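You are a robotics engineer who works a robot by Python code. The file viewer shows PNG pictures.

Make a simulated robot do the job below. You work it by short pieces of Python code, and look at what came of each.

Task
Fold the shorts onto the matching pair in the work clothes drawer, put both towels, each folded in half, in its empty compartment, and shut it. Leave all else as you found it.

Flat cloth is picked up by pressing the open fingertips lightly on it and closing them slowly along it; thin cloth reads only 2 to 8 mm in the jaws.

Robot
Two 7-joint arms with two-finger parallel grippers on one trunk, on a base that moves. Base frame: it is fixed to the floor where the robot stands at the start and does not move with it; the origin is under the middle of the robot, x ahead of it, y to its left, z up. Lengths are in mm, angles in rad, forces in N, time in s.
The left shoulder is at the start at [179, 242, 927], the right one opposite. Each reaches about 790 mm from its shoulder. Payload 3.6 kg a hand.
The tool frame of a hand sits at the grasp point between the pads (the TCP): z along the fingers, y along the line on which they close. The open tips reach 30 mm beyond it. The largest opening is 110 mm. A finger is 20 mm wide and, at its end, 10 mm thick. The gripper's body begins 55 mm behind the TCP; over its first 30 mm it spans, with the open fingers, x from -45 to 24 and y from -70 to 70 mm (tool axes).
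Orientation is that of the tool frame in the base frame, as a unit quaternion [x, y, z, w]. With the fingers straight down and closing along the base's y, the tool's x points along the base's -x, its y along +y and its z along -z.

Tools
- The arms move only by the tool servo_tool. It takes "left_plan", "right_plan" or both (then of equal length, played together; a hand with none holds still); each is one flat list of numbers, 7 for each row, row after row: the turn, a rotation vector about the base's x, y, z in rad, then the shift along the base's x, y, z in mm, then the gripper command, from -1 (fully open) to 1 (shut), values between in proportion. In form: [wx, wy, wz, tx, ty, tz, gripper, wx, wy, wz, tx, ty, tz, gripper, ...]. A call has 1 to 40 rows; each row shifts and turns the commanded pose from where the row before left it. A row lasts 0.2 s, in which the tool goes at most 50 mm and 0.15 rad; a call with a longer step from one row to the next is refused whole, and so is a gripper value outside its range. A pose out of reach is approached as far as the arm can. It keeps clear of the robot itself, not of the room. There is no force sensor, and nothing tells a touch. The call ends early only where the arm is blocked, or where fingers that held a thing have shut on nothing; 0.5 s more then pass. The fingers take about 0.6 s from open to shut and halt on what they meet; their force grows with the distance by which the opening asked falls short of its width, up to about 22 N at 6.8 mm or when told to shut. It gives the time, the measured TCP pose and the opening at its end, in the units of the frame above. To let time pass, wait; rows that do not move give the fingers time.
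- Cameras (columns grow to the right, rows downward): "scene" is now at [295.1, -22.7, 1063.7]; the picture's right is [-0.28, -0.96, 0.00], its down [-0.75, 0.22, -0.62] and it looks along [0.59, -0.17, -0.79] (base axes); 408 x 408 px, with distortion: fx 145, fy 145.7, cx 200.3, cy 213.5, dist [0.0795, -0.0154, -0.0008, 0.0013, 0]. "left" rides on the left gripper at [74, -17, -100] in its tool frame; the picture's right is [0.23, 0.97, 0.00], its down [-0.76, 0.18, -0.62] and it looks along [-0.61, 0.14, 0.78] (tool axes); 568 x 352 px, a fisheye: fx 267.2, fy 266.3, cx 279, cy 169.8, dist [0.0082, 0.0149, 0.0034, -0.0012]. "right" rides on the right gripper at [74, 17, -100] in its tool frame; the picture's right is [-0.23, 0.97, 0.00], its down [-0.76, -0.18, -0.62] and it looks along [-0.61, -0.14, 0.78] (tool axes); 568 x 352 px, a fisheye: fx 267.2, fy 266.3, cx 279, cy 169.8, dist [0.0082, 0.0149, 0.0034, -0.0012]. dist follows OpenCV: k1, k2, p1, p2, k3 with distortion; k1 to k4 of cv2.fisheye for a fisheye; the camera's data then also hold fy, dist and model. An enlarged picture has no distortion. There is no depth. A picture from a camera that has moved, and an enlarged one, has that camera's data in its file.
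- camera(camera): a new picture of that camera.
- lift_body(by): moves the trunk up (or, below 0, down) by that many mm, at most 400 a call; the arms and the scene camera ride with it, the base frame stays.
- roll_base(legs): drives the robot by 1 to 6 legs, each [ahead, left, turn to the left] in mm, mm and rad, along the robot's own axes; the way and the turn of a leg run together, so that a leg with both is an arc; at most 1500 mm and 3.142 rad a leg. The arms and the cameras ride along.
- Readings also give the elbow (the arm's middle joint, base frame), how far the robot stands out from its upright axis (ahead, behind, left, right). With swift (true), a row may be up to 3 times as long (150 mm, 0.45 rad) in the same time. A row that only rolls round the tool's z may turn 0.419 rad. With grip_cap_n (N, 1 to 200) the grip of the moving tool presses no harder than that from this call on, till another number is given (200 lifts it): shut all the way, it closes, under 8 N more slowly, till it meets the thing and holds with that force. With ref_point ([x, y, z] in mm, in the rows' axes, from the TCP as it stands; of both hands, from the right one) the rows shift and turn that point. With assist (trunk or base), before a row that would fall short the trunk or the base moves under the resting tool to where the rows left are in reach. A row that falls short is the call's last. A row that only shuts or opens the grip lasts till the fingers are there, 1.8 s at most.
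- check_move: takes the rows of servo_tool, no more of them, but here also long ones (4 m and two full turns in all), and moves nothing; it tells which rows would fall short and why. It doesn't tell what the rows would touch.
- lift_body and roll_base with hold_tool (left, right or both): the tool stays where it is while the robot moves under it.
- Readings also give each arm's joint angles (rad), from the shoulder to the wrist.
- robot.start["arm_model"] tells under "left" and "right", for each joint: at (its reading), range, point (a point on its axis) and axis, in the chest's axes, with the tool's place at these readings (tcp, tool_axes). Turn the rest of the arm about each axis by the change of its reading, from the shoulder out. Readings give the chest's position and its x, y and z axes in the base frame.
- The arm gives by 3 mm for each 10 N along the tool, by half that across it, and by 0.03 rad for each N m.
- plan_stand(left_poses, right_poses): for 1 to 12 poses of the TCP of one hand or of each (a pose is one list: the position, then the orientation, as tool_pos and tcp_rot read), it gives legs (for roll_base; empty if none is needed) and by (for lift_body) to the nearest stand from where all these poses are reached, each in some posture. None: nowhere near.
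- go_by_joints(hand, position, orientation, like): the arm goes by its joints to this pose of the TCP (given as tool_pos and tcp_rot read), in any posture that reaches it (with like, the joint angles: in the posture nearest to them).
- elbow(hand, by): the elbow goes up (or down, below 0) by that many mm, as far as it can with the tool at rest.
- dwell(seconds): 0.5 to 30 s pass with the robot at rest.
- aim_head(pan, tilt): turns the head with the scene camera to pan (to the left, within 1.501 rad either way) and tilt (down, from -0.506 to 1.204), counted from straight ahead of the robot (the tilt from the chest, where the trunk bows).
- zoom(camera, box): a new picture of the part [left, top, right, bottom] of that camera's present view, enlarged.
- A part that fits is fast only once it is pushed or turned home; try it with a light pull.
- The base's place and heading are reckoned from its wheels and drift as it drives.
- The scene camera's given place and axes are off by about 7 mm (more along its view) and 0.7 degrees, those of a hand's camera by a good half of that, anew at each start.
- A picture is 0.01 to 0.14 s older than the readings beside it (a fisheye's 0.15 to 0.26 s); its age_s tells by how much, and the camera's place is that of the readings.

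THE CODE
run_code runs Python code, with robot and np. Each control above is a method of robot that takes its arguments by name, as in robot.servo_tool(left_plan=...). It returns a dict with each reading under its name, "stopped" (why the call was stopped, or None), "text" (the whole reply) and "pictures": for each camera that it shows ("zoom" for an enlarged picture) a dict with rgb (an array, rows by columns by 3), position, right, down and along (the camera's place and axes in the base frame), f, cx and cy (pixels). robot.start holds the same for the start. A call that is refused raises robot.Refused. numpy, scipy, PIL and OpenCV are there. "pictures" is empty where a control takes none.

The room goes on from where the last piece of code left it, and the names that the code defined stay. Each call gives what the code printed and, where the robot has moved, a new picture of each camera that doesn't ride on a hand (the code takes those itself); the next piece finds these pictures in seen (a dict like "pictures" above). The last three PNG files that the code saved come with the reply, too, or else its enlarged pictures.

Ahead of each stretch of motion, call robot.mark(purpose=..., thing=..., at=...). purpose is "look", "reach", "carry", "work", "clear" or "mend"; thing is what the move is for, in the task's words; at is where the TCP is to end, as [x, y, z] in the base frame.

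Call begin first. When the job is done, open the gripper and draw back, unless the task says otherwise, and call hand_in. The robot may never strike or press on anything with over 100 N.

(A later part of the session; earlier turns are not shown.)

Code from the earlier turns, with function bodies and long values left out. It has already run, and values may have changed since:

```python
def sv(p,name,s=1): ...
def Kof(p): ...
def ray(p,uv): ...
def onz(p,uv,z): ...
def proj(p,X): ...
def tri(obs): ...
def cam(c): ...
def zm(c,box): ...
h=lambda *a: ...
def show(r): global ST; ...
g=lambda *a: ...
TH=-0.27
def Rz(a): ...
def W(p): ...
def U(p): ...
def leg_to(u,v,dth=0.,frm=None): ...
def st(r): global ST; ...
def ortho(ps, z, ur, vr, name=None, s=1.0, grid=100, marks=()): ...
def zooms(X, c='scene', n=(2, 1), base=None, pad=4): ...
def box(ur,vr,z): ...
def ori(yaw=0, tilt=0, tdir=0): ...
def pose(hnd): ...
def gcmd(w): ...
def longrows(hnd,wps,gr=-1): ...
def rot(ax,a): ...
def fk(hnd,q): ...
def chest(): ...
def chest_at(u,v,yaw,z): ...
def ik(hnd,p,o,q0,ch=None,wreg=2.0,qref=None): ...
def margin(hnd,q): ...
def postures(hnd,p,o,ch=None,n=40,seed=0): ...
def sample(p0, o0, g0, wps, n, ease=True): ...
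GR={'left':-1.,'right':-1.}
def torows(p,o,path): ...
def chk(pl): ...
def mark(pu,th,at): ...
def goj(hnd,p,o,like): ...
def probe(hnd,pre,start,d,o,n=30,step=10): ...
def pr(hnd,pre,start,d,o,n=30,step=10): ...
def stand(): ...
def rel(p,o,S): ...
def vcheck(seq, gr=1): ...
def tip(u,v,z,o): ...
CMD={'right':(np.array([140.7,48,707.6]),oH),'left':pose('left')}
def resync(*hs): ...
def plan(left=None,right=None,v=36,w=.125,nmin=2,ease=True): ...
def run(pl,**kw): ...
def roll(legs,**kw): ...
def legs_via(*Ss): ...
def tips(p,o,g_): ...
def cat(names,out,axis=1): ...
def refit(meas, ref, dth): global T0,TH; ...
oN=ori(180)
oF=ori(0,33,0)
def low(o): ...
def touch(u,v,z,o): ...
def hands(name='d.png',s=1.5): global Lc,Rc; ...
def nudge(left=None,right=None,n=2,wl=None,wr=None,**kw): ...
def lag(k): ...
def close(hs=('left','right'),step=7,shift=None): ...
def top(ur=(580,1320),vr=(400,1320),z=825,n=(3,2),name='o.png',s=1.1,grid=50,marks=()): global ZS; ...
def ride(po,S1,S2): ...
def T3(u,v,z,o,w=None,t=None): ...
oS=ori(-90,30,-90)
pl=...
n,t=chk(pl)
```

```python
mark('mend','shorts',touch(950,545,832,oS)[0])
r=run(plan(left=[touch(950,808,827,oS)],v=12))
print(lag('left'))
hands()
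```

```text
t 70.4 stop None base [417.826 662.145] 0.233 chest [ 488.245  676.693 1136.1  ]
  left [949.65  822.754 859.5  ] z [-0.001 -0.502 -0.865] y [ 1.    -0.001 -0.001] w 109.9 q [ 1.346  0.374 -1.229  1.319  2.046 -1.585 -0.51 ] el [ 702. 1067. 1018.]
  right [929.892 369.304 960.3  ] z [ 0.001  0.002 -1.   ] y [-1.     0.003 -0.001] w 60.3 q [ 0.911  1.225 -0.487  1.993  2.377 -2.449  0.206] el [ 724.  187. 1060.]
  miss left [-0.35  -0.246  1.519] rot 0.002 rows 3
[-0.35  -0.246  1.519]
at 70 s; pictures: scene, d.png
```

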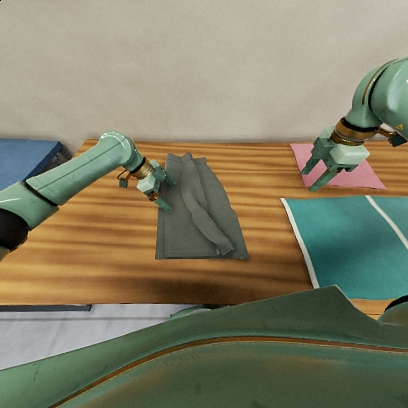

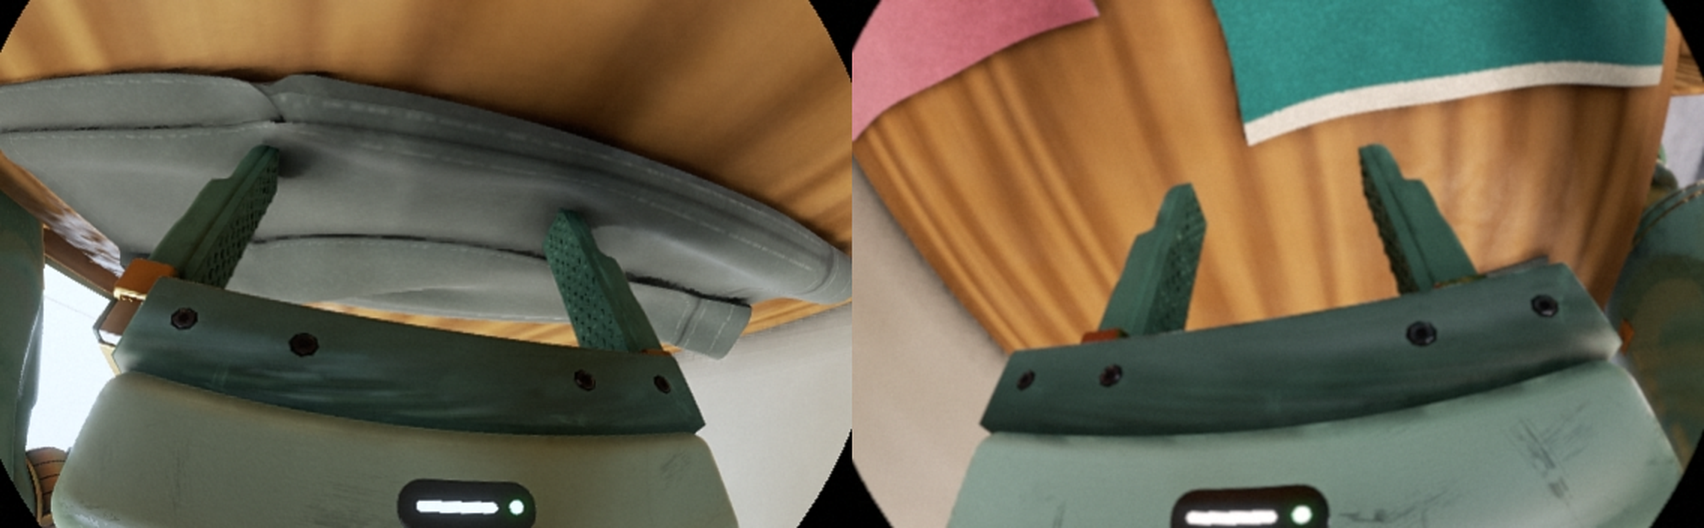

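```python
o3=ori(-90,3,-90)
pl=plan(left=[touch(950,803,830.5,o3),touch(950,690,831,o3)],v=16)
n,t=chk(pl);print(n,t);assert t.startswith('every')
r=run(pl)
hands()
_=top(vr=(400,1000),s=1.3,n=(2,2),z=830)
```

```text
13 every row is in reach
t 73.5 stop None base [417.826 662.145] 0.233 chest [ 488.831  676.434 1135.9  ]
  left [949.917 690.443 861.8  ] z [-0.004 -0.05  -0.999] y [ 1.    -0.003 -0.003] w 109.9 q [ 1.546 -0.134 -1.503  1.044  1.936 -1.82  -0.061] el [ 758.  916. 1067.]
  right [930.259 369.091 959.9  ] z [ 0.001  0.002 -1.   ] y [-1.     0.003 -0.001] w 60.3 q [ 0.911  1.225 -0.487  1.993  2.377 -2.449  0.208] el [ 724.  187. 1060.]
  miss left [-0.083 -1.127  0.318] rot 0.005 rows 13
at 75 s; pictures: scene, d.png, o.png
```

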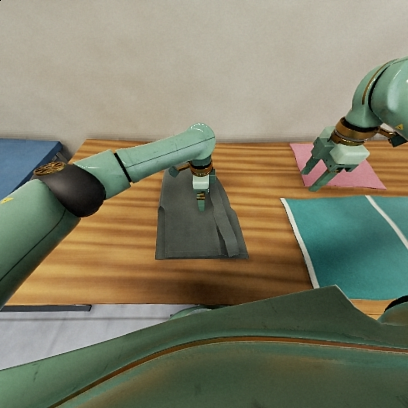

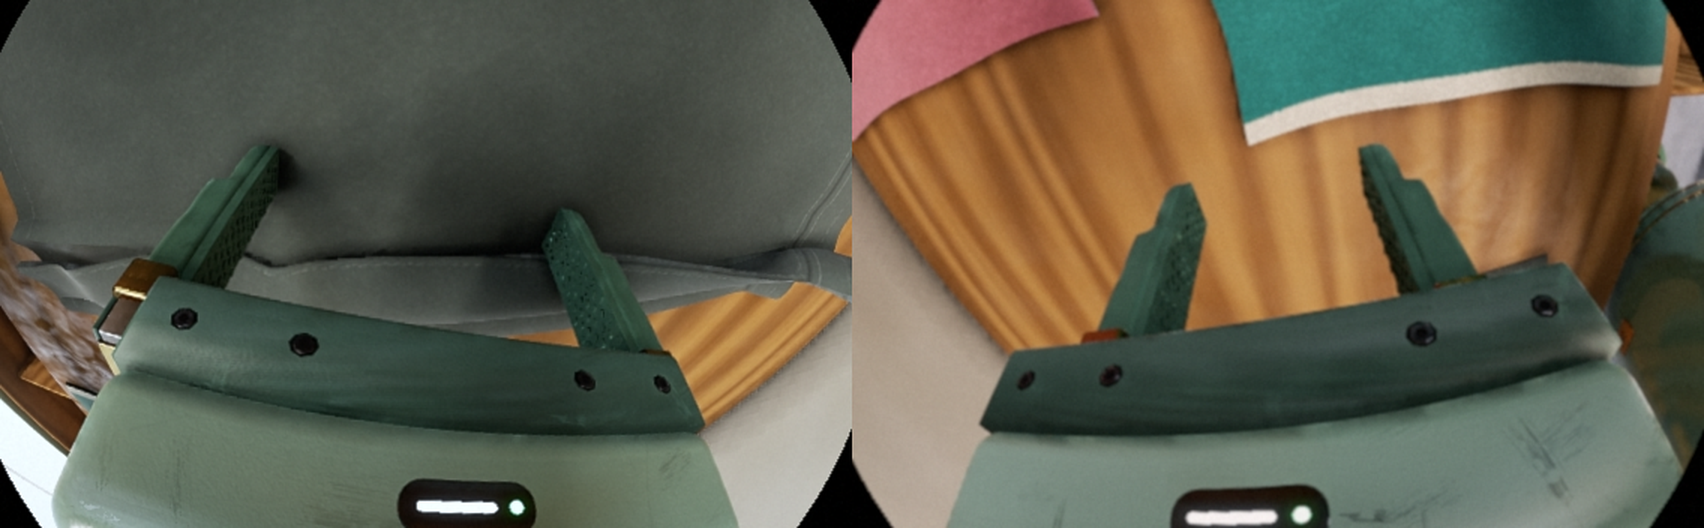

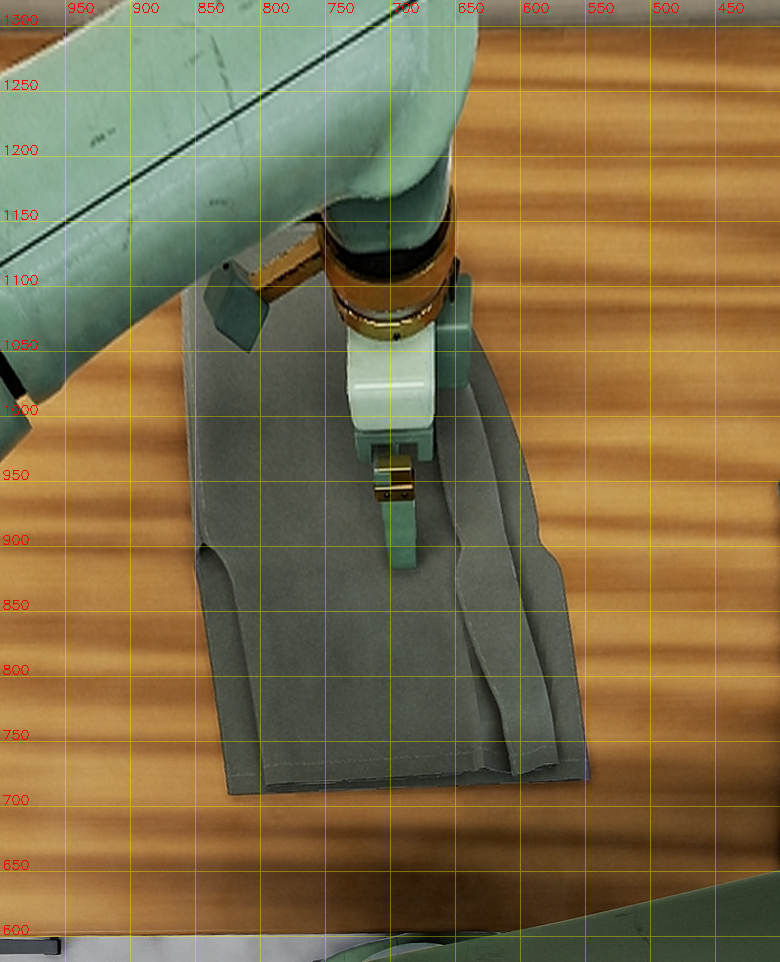

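```python
pl=plan(left=[touch(942,640,831,ori(-78,4,-90)),touch(935,595,831,ori(-75,9,-90)),touch(932,562,832.5,ori(-75,14,-90)),touch(930,560,870,ori(-78,16,-90))],v=16)
n,t=chk(pl);print(n,t);assert t.startswith('every')
r=run(pl)
hands()
_=top(vr=(400,1000),s=1.3,n=(2,2),z=830)
```

```text
11 every row is in reach
t 77.6 stop None base [417.826 662.145] 0.233 chest [ 488.805  676.531 1135.9  ]
  left [929.325 567.417 902.2  ] z [ 0.001 -0.275 -0.961] y [ 0.978  0.2   -0.057] w 109.9 q [ 1.552 -0.353 -1.403  0.92   1.915 -1.677  0.152] el [ 752.  849. 1076.]
  right [930.259 369.091 959.9  ] z [ 0.001  0.002 -1.   ] y [-1.     0.003 -0.001] w 60.3 q [ 0.911  1.225 -0.485  1.993  2.377 -2.449  0.206] el [ 724.  187. 1060.]
  miss left [-0.675 -0.852  0.666] rot 0.001 rows 11
at 78 s; pictures: scene, d.png, o.png
```

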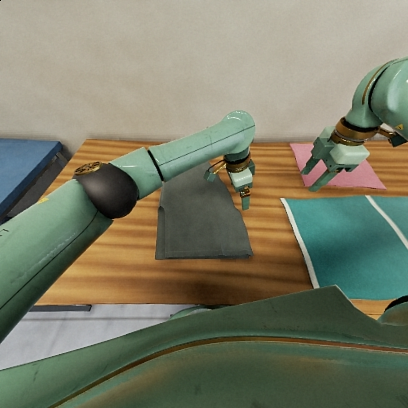

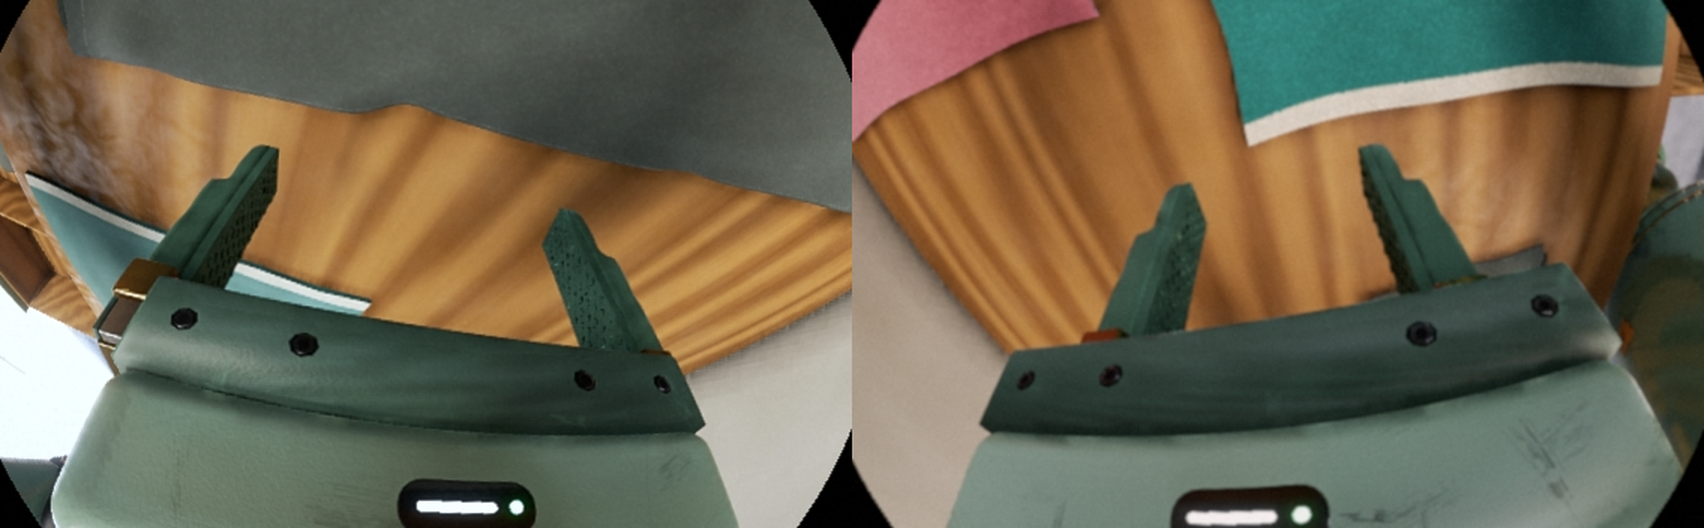

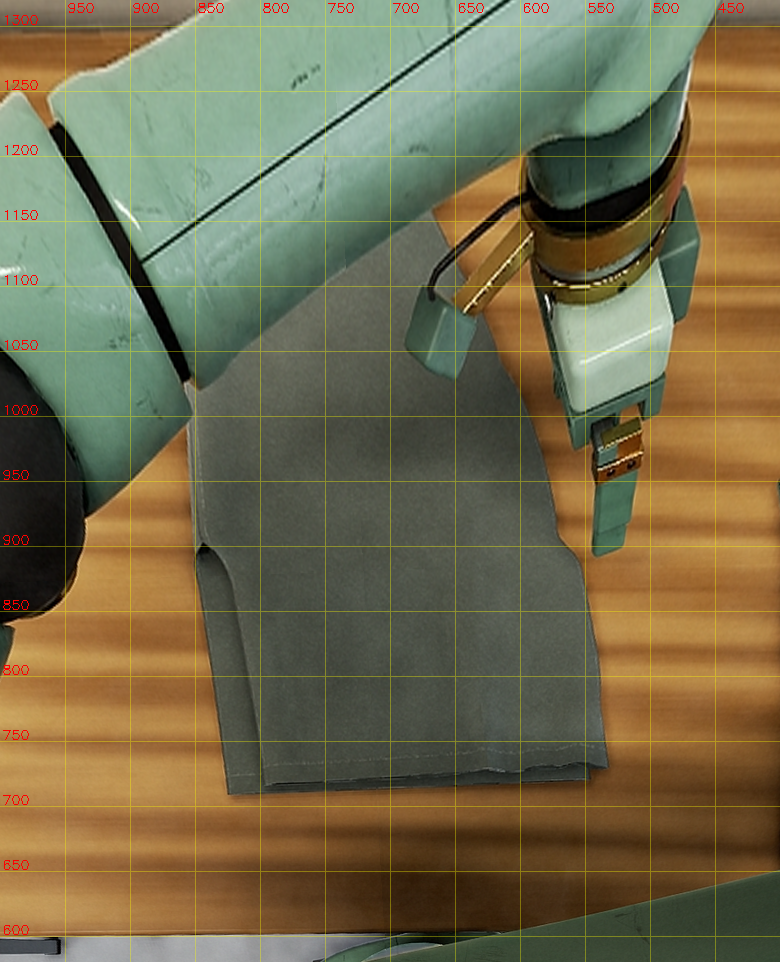

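```python
oL=ori(-90);oR=ori(90)
mark('reach','shorts',tip(950,822,828,oL)[0])
pl=plan(left=[T3(940,700,890,ori(-85,8,-90),95),T3(950,822,875,oL,80)],right=[T3(940,480,915,oR,70),T3(950,615,875,oR,80)],v=40)
n,t=chk(pl);print(n,t);assert t.startswith('every')
r=run(pl)
hands()
_=top(vr=(400,1000),s=1.3,n=(2,2),z=830)
```

```text
7 every row is in reach
t 80.4 stop None base [417.826 662.145] 0.233 chest [ 488.586  676.577 1136.7  ]
  left [949.595 821.395 905.2  ] z [-0.006 -0.001 -1.   ] y [ 1.    -0.003 -0.006] w 78.9 q [ 1.616  0.211 -1.459  1.328  2.059 -1.972 -0.054] el [ 742. 1024. 1089.]
  right [949.933 614.741 905.2  ] z [ 0.  0. -1.] y [-1.    -0.003  0.   ] w 78.6 q [ 1.265  0.569 -1.014  1.778  2.133 -2.438  0.625] el [ 839.  360. 1013.]
  miss left [-0.405 -0.605  0.2  ] rot 0.006 rows 7
  miss right [-0.067 -0.259  0.2  ] rot 0.003 rows 7
at 80 s; pictures: scene, d.png, o.png
```

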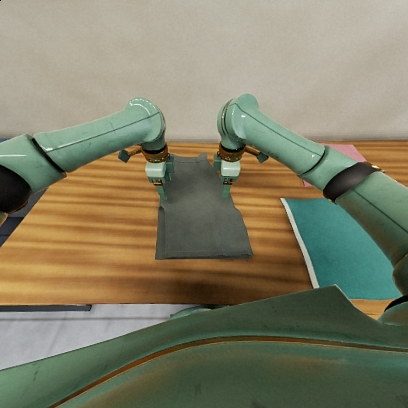

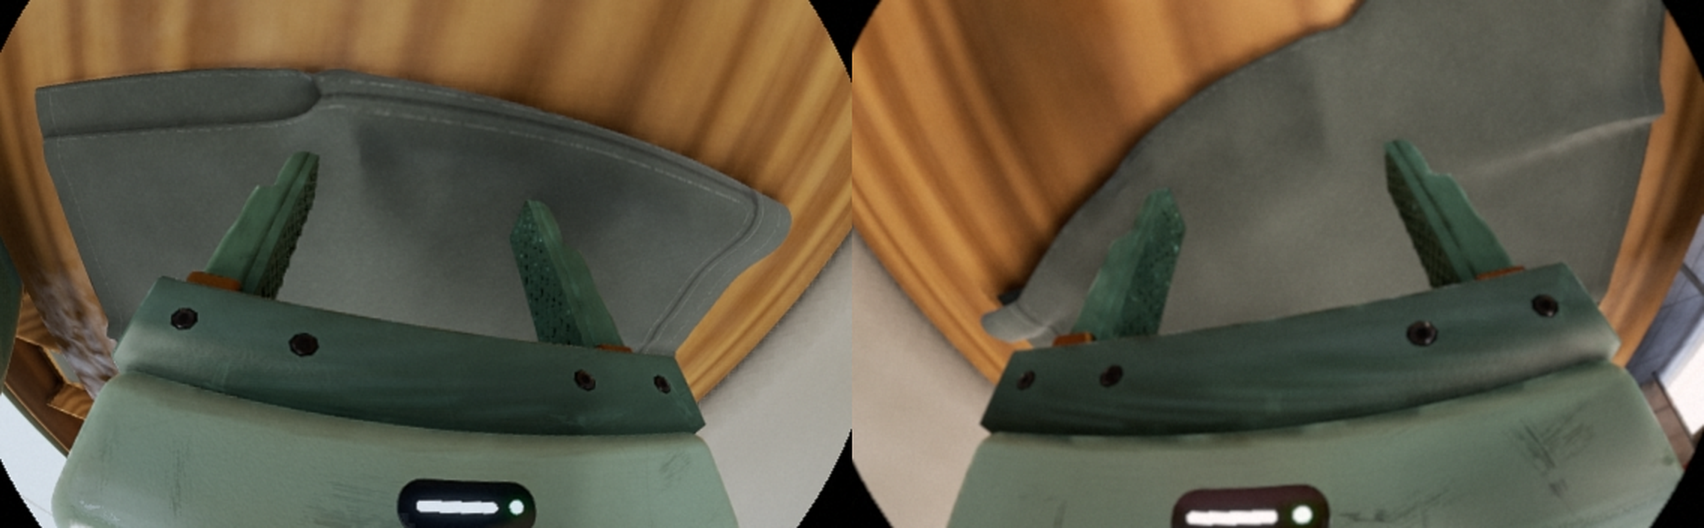

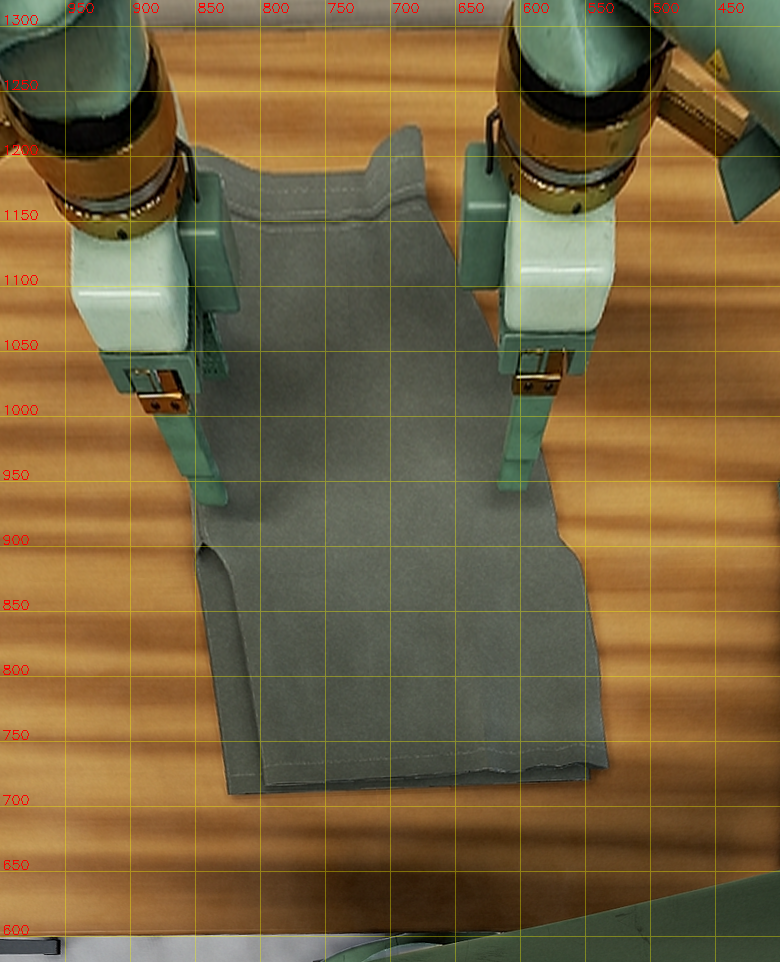

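```python
def press(zs,target=2.2,tol=.9):
    # trims the depth once or twice so that each hand lags by about target mm
    for i in range(3):
        d={k:[0,0,max(-3.0,lag(k)[2]-target)] for k in zs if abs(lag(k)[2]-target)>tol}
        if not d: break
        nudge(**d,n=1)
    print({k:lag(k) for k in zs})
def close(hs=('left','right'),step=9,shift=None):
    rows={}
    w0=max(ST[k+'_gripper_width'] for k in hs);n=int(np.ceil((w0-16)/step))
    for k in hs:
        ws=list(np.linspace(ST[k+'_gripper_width'],16,n+1)[1:])+[0]
        d=np.zeros(3) if not shift or k not in shift else np.array(shift[k],float)
        rows[k+'_plan']=[float(x) for i,w_ in enumerate(ws) for x in [0,0,0,*(Rz(TH).apply(d)/n if i<n else [0,0,0]),gcmd(w_)]]
        CMD[k]=(CMD[k][0]+d,CMD[k][1]);GR[k]=1.
    r=st(robot.servo_tool(**rows));print({k:lag(k) for k in hs});return r
pl=plan(left=[T3(950,818,843,oL,80,2),T3(950,818,826,oL,80,3)],right=[T3(958,630,843,oR,80,2),T3(958,630,825,oR,80,3)],v=16)
n,t=chk(pl);print(n,t);assert t.startswith('every')
r=run(pl)
press(('left','right'))
mark('work','shorts',CMD['left'][0])
r=close()
hands()
_=top(vr=(400,1000),s=1.3,n=(2,2),z=830)
```

```text
6 every row is in reach
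t 81.9 stop None base [417.826 662.145] 0.233 chest [ 488.296  676.5   1136.3  ]
  left [949.185 817.46  859.   ] z [ 0.003  0.    -1.   ] y [ 1.    -0.003  0.003] w 78.9 q [ 1.525  0.194 -1.468  1.297  1.93  -1.89  -0.108] el [ 740. 1017. 1060.]
  right [957.97  628.963 855.8  ] z [ 0.  0. -1.] y [-1.    -0.003  0.   ] w 78.6 q [ 1.129  0.48  -0.949  1.681  1.925 -2.393  0.499] el [826. 382. 974.]
  miss left [-0.815 -0.54   3.   ] rot 0.004 rows 6
  miss right [-0.03  -1.037  0.8  ] rot 0.003 rows 6
t 82.2 stop None base [417.826 662.145] 0.233 chest [ 488.296  676.5   1136.3  ]
  left [949.185 817.46  859.   ] z [ 0.003  0.    -1.   ] y [ 1.    -0.003  0.003] w 78.9 q [ 1.525  0.194 -1.468  1.297  1.93  -1.89  -0.108] el [ 740. 1017. 1060.]
  right [958.383 628.968 854.2  ] z [ 0.  0. -1.] y [-1.    -0.003  0.   ] w 78.6 q [ 1.126  0.478 -0.949  1.677  1.918 -2.391  0.494] el [825. 383. 974.]
  miss right [ 0.383 -1.032  0.6  ] rot 0.003 rows 1
t 82.8 stop None base [417.826 662.145] 0.233 chest [ 488.174  676.571 1136.3  ]
  left [949.159 817.557 859.   ] z [ 0.003  0.    -1.   ] y [ 1.    -0.003  0.003] w 78.9 q [ 1.525  0.194 -1.468  1.297  1.93  -1.89  -0.108] el [ 740. 1017. 1060.]
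  right [958.235 629.136 852.3  ] z [ 0.  0. -1.] y [-1.    -0.003  0.   ] w 78.6 q [ 1.121  0.476 -0.948  1.677  1.911 -2.388  0.489] el [825. 383. 972.]
  miss right [ 0.235 -0.864  0.3  ] rot 0.003 rows 1
t 83.3 stop None base [417.826 662.145] 0.233 chest [ 488.077  676.546 1136.3  ]
  left [949.063 817.531 859.1  ] z [ 0.003  0.    -1.   ] y [ 1.    -0.003  0.003] w 78.9 q [ 1.525  0.194 -1.468  1.297  1.929 -1.89  -0.108] el [ 740. 1017. 1060.]
  right [958.164 629.014 851.7  ] z [ 0.  0. -1.] y [-1.    -0.003  0.   ] w 78.6 q [ 1.119  0.476 -0.946  1.676  1.909 -2.386  0.487] el [825. 383. 972.]
  miss right [ 0.164 -0.986  1.6  ] rot 0.003 rows 1
{'left': array([-0.937, -0.469,  3.1  ]), 'right': array([ 0.164, -0.986,  1.6  ])}
t 87.3 stop None base [417.826 662.145] 0.233 chest [ 488.199  676.474 1136.3  ]
  left [949.313 816.977 859.3  ] z [ 0.003  0.    -1.   ] y [ 1.    -0.003  0.003] w 8.4 q [ 1.525  0.192 -1.468  1.295  1.93  -1.89  -0.108] el [ 740. 1017. 1060.]
  right [958.423 629.599 851.5  ] z [-0.002  0.001 -1.   ] y [-1.     0.     0.002] w 10.7 q [ 1.122  0.475 -0.951  1.67   1.909 -2.382  0.489] el [824. 383. 972.]
{'left': array([-0.687, -1.023,  3.3  ]), 'right': array([ 0.423, -0.401,  1.4  ])}
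at 88 s; pictures: scene, d.png, o.png
```

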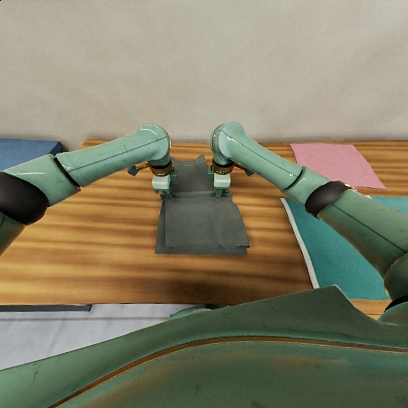

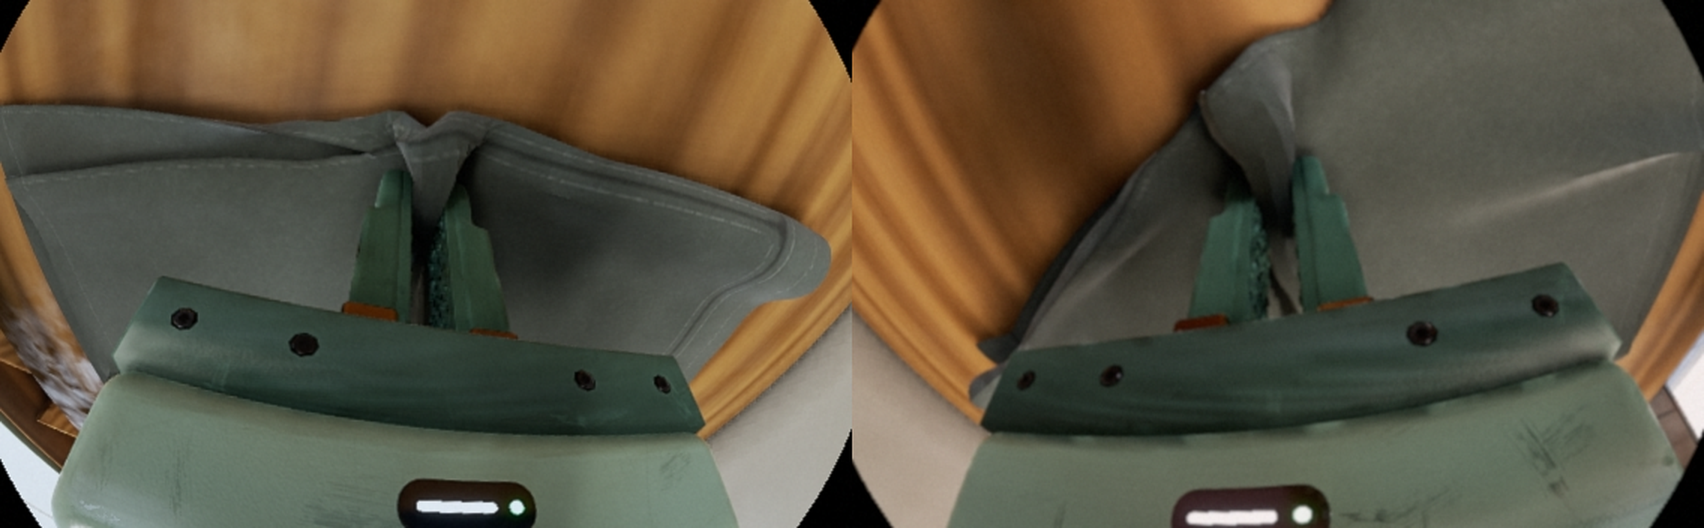

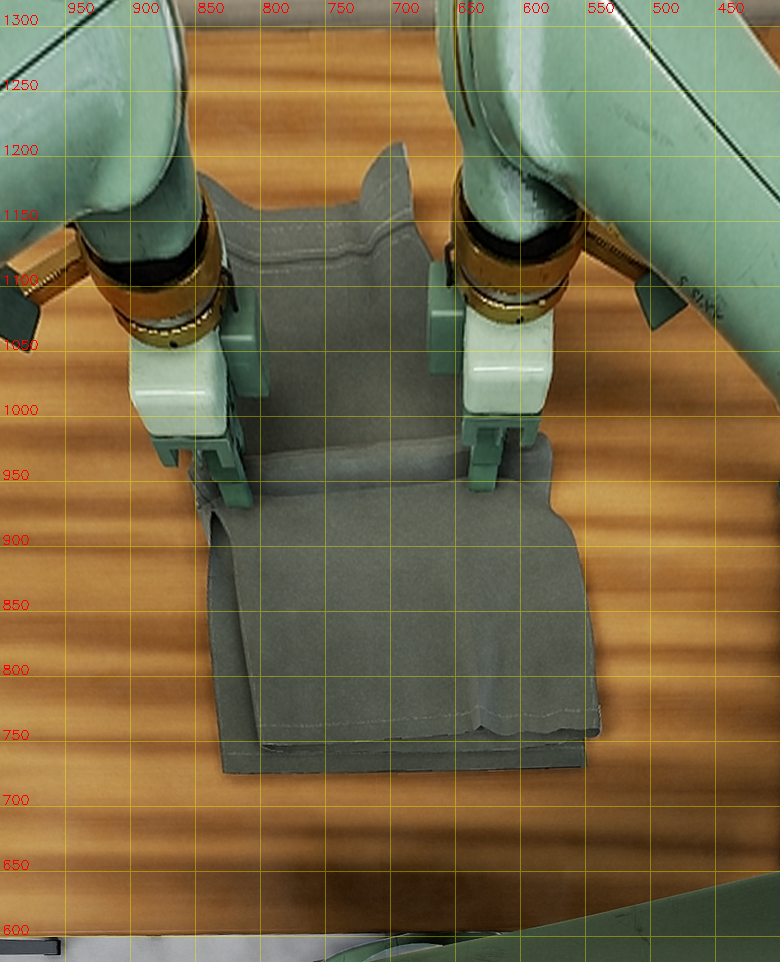

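```python
mark('carry','shorts',CMD['left'][0]+[0,0,75])
r=run(plan(left=[(CMD['left'][0]+[0,0,75],)],right=[(CMD['right'][0]+[0,0,78],)],v=14))
hands()
_=top(vr=(400,1000),s=1.3,n=(2,2),z=830)
```

```text
t 89.2 stop None base [417.826 662.145] 0.233 chest [ 488.902  676.556 1136.2  ]
  left [949.608 816.641 931.9  ] z [ 0.    -0.003 -1.   ] y [ 1.    -0.003  0.   ] w 7.8 q [ 1.672  0.206 -1.456  1.337  2.124 -2.009 -0.017] el [ 745. 1022. 1106.]
  right [958.047 628.673 927.6  ] z [-0.004 -0.002 -1.   ] y [-1.     0.     0.004] w 10.7 q [ 1.353  0.529 -1.045  1.721  2.203 -2.463  0.658] el [ 850.  375. 1032.]
  miss left [-0.392 -1.359  0.9  ] rot 0.004 rows 6
  miss right [ 0.047 -1.327 -0.5  ] rot 0.004 rows 6
at 89 s; pictures: scene, d.png, o.png
```

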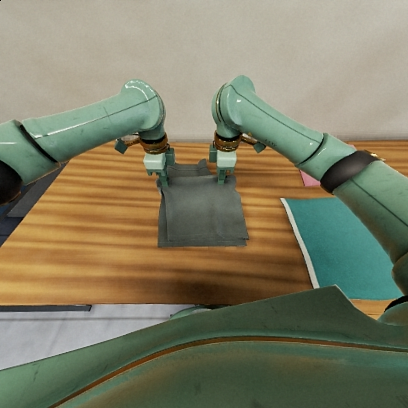

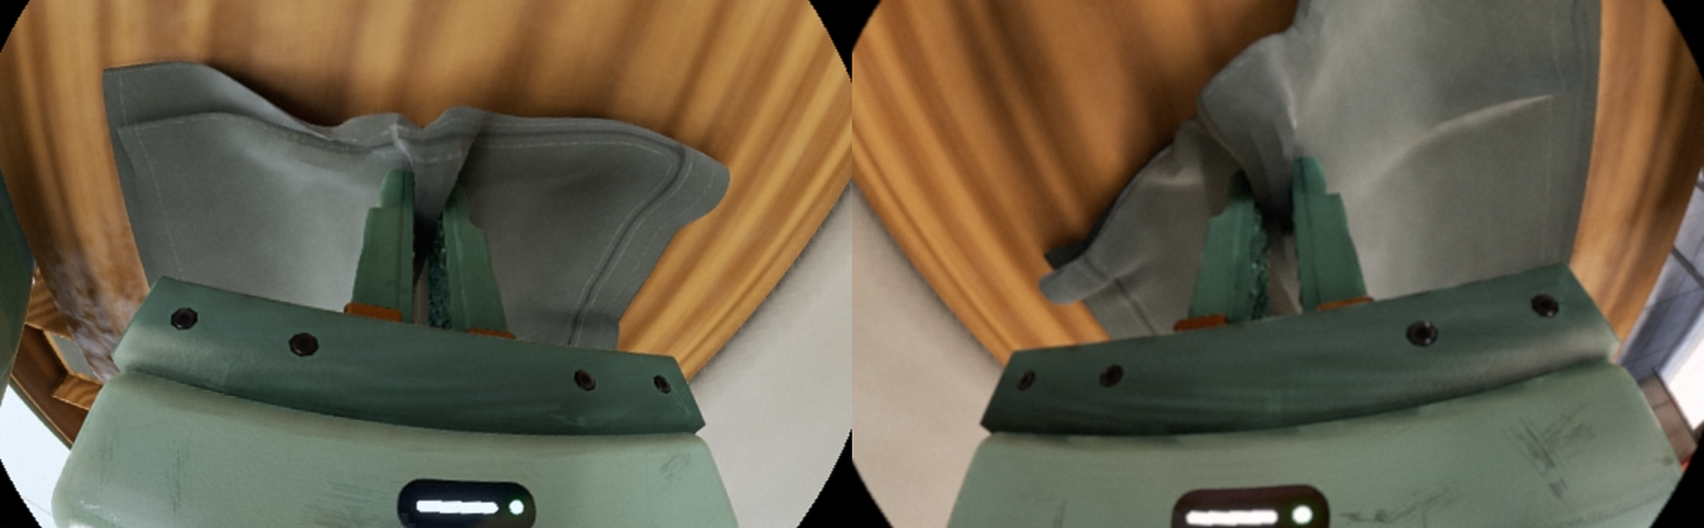

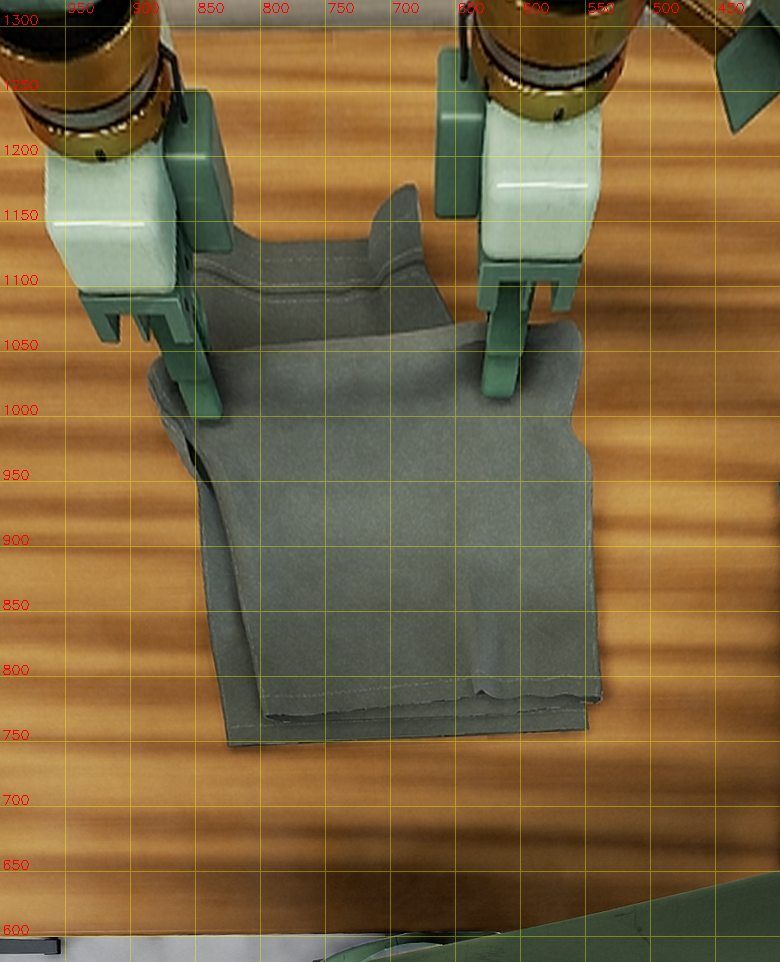

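```python
def pair(c,yaw,sep,z,lean=0,dl=0):
    # both hands on a line through c; yaw 0: the line runs along v; lean: tips ahead (+) of the wrists
    d=Rz(np.radians(yaw)).apply([0,sep/2,0]);oa=ori(-90+yaw,lean,yaw);ob=ori(90+yaw,lean,yaw)
    return tip(c[0]+d[0],c[1]+d[1],z+dl,oa),tip(c[0]-d[0],c[1]-d[1],z,ob)
def pplan(ps,**kw): return plan(left=[p[0] for p in ps],right=[p[1] for p in ps],**kw)
mark('carry','shorts',pair((945,730),13,188,1065)[0][0])
pl=pplan([pair((954,724),3,188,990,dl=3),pair((945,730),13,188,1065,dl=3)],v=22)
n,t=chk(pl);print(n,t);assert t.startswith('every')
r=run(pl)
hands();sv(zm('scene',[110,90,290,270]),'a.png',2.2)
```

```text
8 every row is in reach
t 91.2 stop None base [417.826 662.145] 0.233 chest [ 488.871  677.065 1136.   ]
  left [ 923.286  820.761 1098.7  ] z [-0.    -0.004 -1.   ] y [ 0.974  0.225 -0.001] w 5.5 q [ 2.079  0.234 -1.517  1.347  2.611 -2.183  0.339] el [ 729. 1027. 1229.]
  right [ 966.317  638.094 1095.   ] z [-0.006  0.001 -1.   ] y [-0.975 -0.222  0.006] w 9.9 q [ 1.962  0.52  -1.36   1.536  2.655 -2.405  0.414] el [ 863.  383. 1193.]
  miss left [-0.569 -0.83   0.7  ] rot 0.004 rows 8
  miss right [ 0.171 -0.315  0.   ] rot 0.007 rows 8
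at 92 s; pictures: scene, d.png, a.png
```

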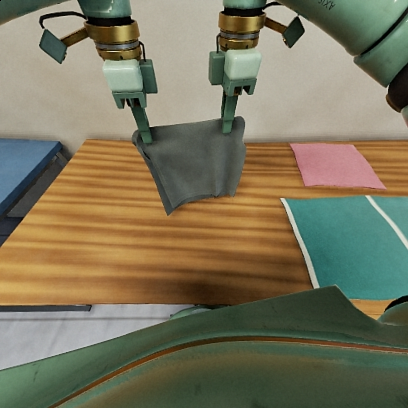

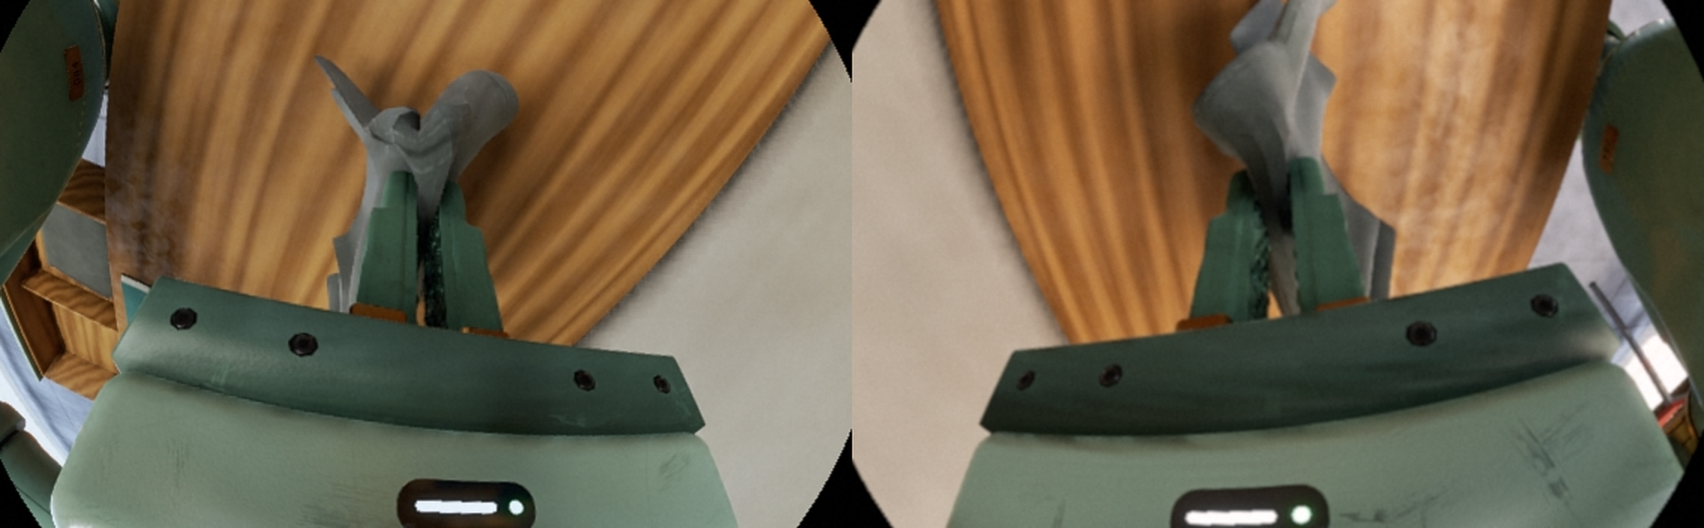

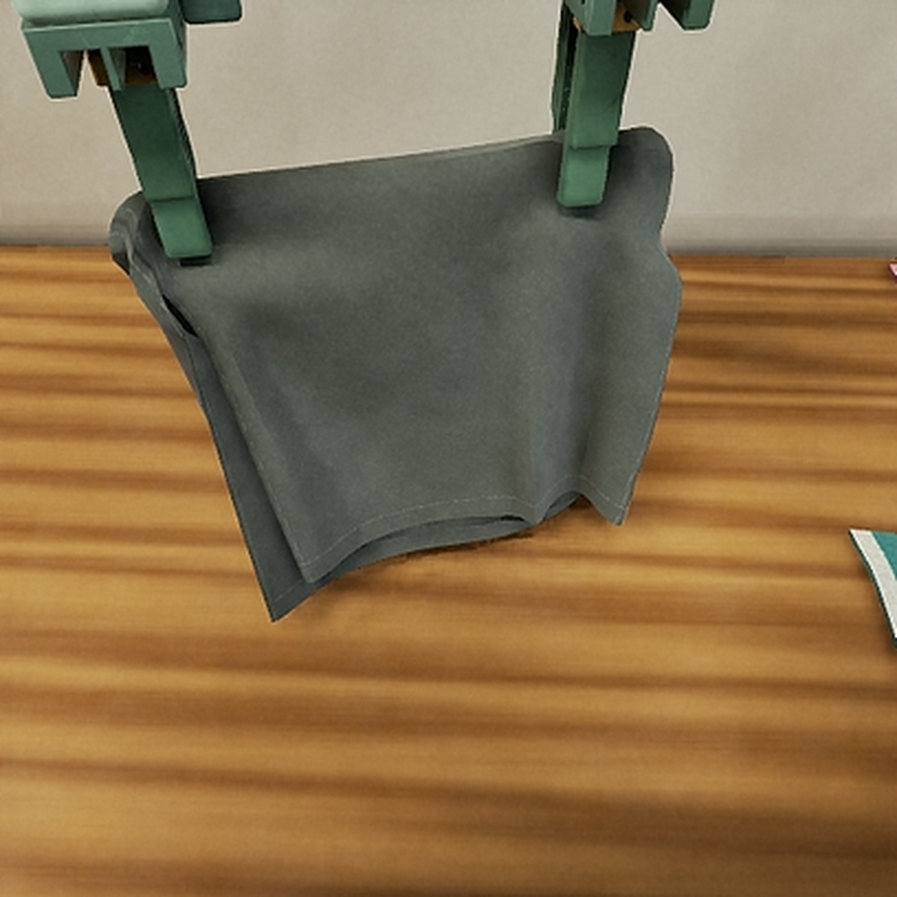

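```python
mark('carry','shorts',[540,357,1098])
r=roll(legs_via((10,660,0),(10,319,0)))
hands();S8=cam('scene');sv(S8,'s.png',2.5)
_=top(ur=(150,750),vr=(-100,550),z=665,s=1.4,n=(2,2))
```

```text
t 96.8 stop None base [ 18.674 315.84 ] 0.013 chest [  90.111  315.558 1136.   ]
  left [ 545.587  361.802 1098.7  ] z [-0.002 -0.006 -1.   ] y [ 1.     0.01  -0.002] w 5.5 q [ 2.079  0.234 -1.517  1.346  2.611 -2.185  0.339] el [ 400.  604. 1229.]
  right [ 548.121  174.654 1094.8  ] z [-0.006 -0.001 -1.   ] y [-1.    -0.004  0.006] w 9.9 q [ 1.962  0.517 -1.36   1.534  2.655 -2.407  0.414] el [ 393.  -52. 1193.]
at 99 s; pictures: scene, d.png, s.png, o.png
```

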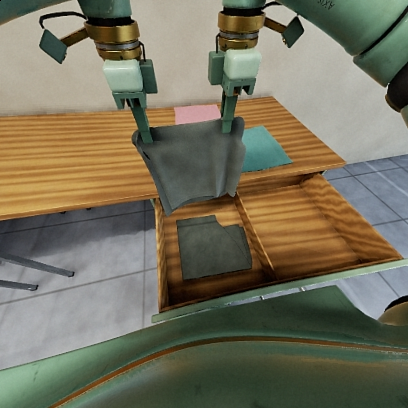

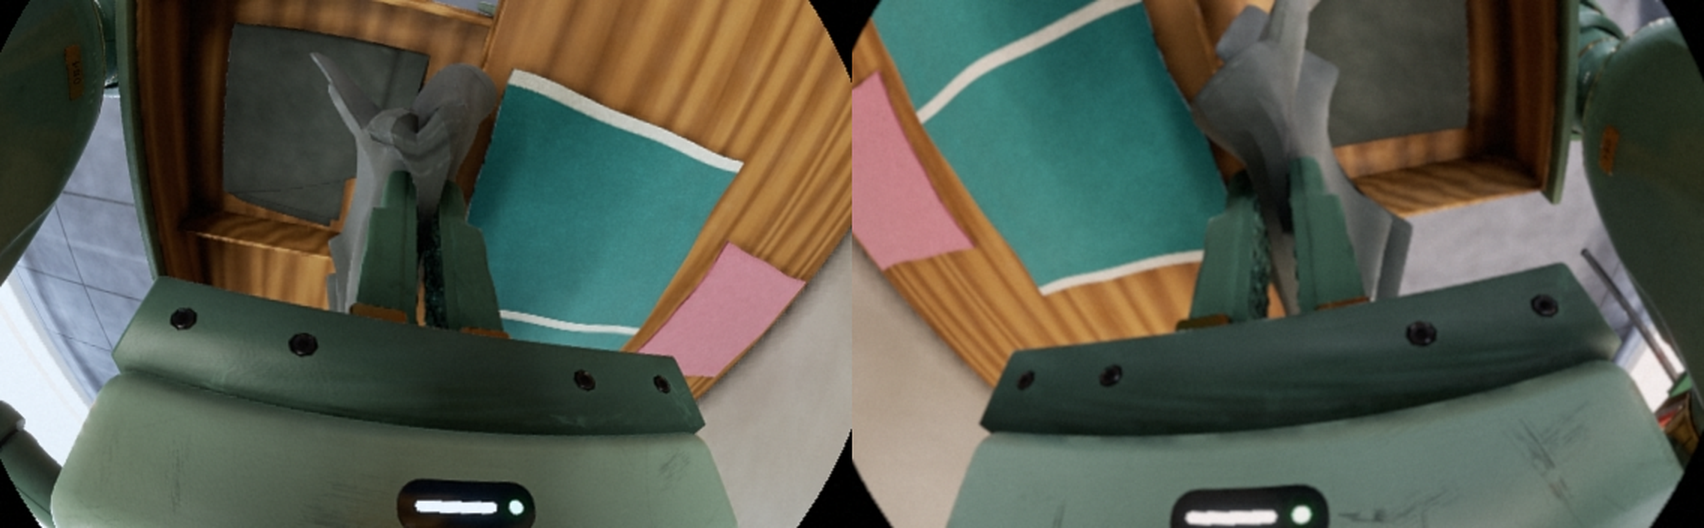

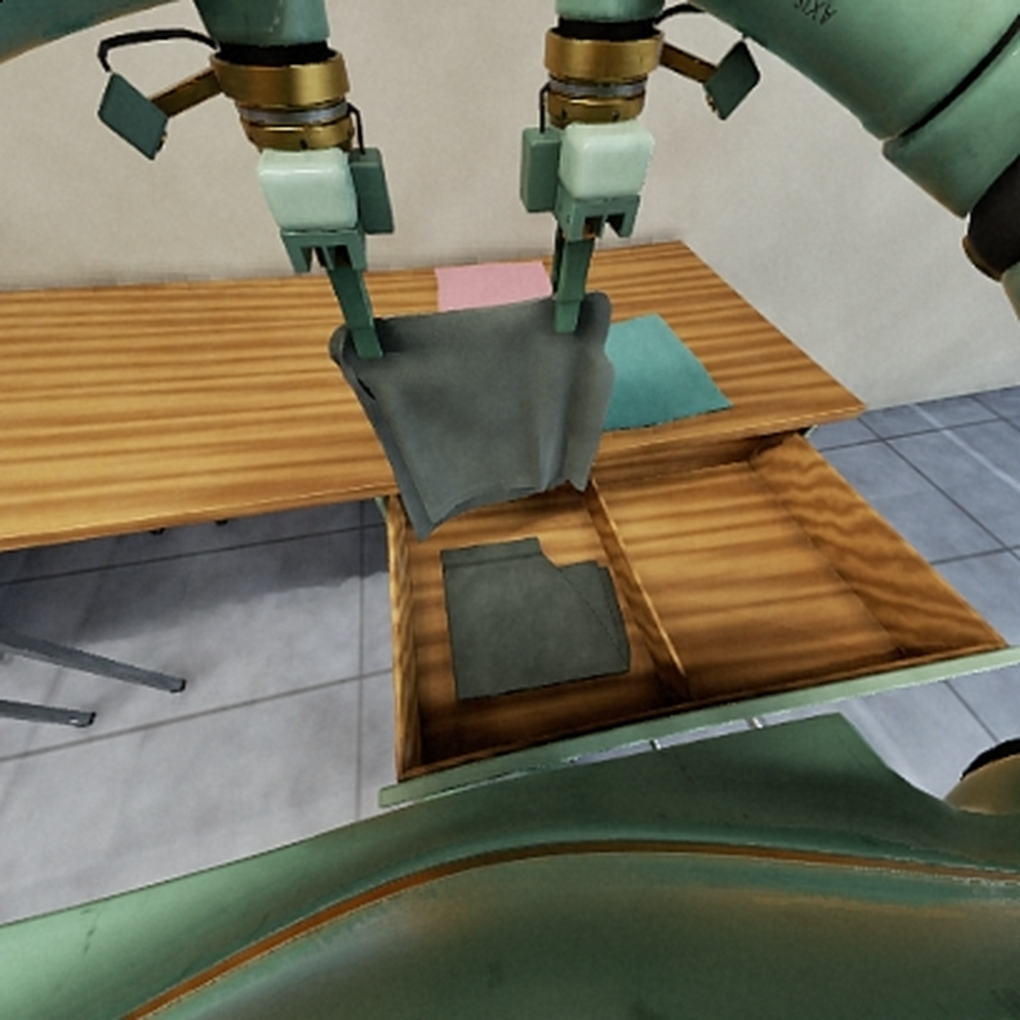

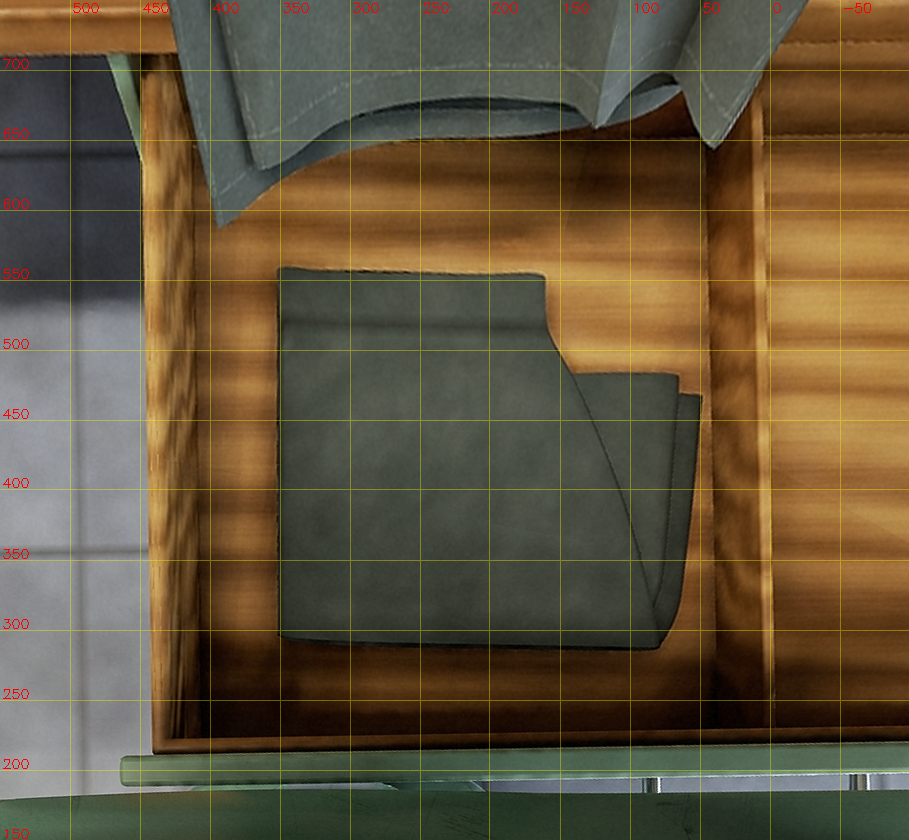

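```python
Zp=zm('scene',[125,105,255,235]);sv(Zp,'a.png',2.5)
k15=lambda *a:(np.array(a,float)-0.25)/1.5
X,e=tri([(S8,g(422,540)),(Lc,k15(313,52))]);print(U(X),e)
for z in(850,870,890): print(z,U(onz(S8,g(583,490),z)))
print(U(tri([(S8,g(441,551)),(Lc,k15(428,52))])[0]),U(tri([(S8,g(457,698)),(Lc,k15(232,23))])[0]),U(tri([(S8,g(628,669)),(Lc,k15(224,193))])[0]))
print(U(tri([(S8,g(457,698)),(Rc,k15(1468-852,128))])[0]))
```

```text
[456.226 359.376 865.437] [2.7742117296677704, 2.7742117296676843]
850 [[510.162 119.279 850.   ]]
870 [[495.004 128.005 870.   ]]
890 [[479.845 136.732 890.   ]]
[558.855 349.736 663.593] [296.319 348.161 674.855] [290.118  81.279 675.335]
[291.622 343.962 678.319]
at 99 s; pictures: a.png
```

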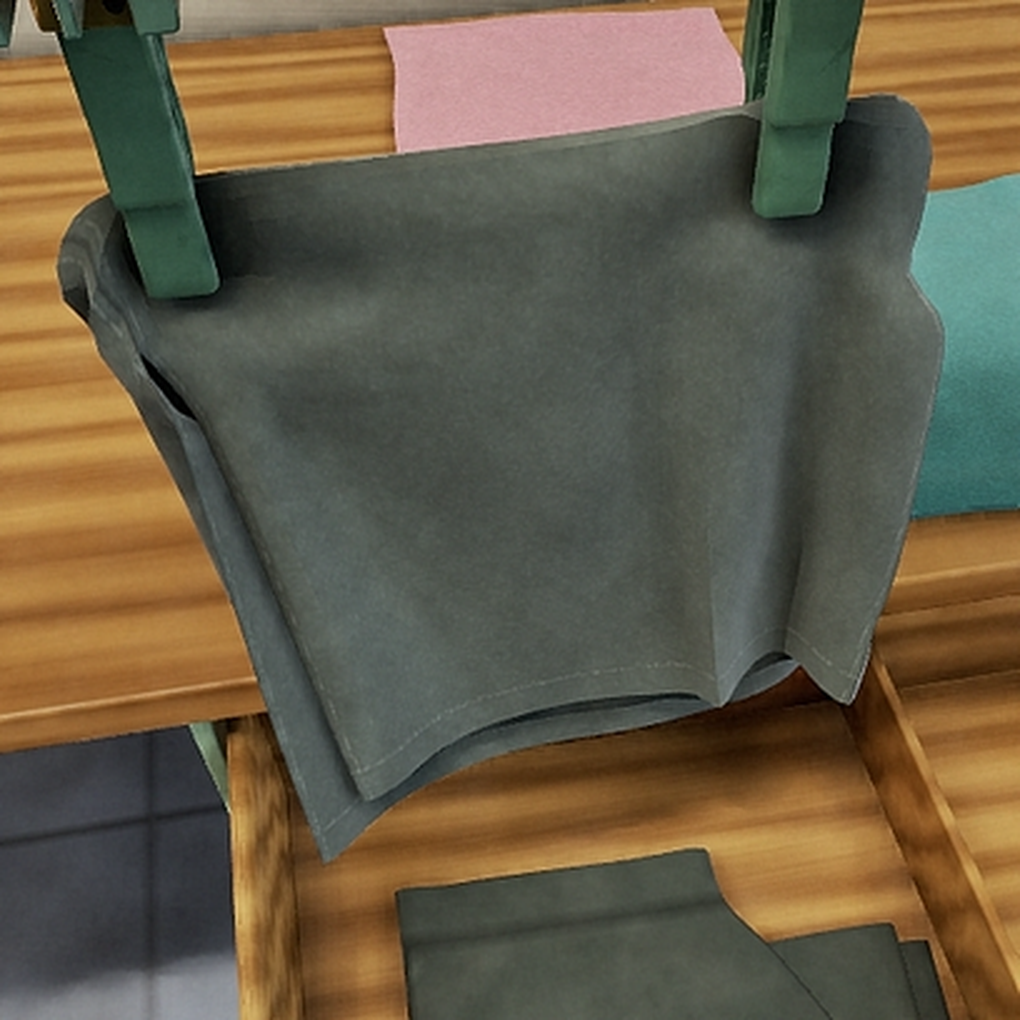

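```python
mark('carry','shorts',pair((325,243),1,190,695)[0][0])
pl=pplan([pair((540,250),1,189,990,lean=10,dl=3),pair((555,244),1,190,935,lean=22,dl=3),pair((570,243),1,190,903,lean=28,dl=3)],v=22)
n,t=chk(pl);print(n,t);assert t.startswith('every')
r=run(pl)
hands();S9=cam('scene');Zp=zm('scene',[135,155,275,295]);sv(Zp,'a.png',2.5)
```

```text
8 every row is in reach
t 101.5 stop None base [ 18.572 316.227] 0.013 chest [  89.902  314.779 1136.5  ]
  left [553.682 336.22  932.3  ] z [ 0.467  0.01  -0.884] y [0.884 0.017 0.467] w 5.2 q [ 1.726  0.278 -1.625  1.78   1.595 -1.805  0.538] el [ 412.  619. 1118.]
  right [557.021 146.803 929.9  ] z [ 0.468  0.011 -0.884] y [-0.883 -0.017 -0.468] w 8.1 q [ 1.304  0.717 -1.126  2.04   1.524 -2.004  0.22 ] el [ 346. -109. 1031.]
  miss left [-0.578 -1.519 -0.188] rot 0.004 rows 8
  miss right [-0.555 -0.965  0.412] rot 0.004 rows 8
at 103 s; pictures: scene, d.png, a.png
```

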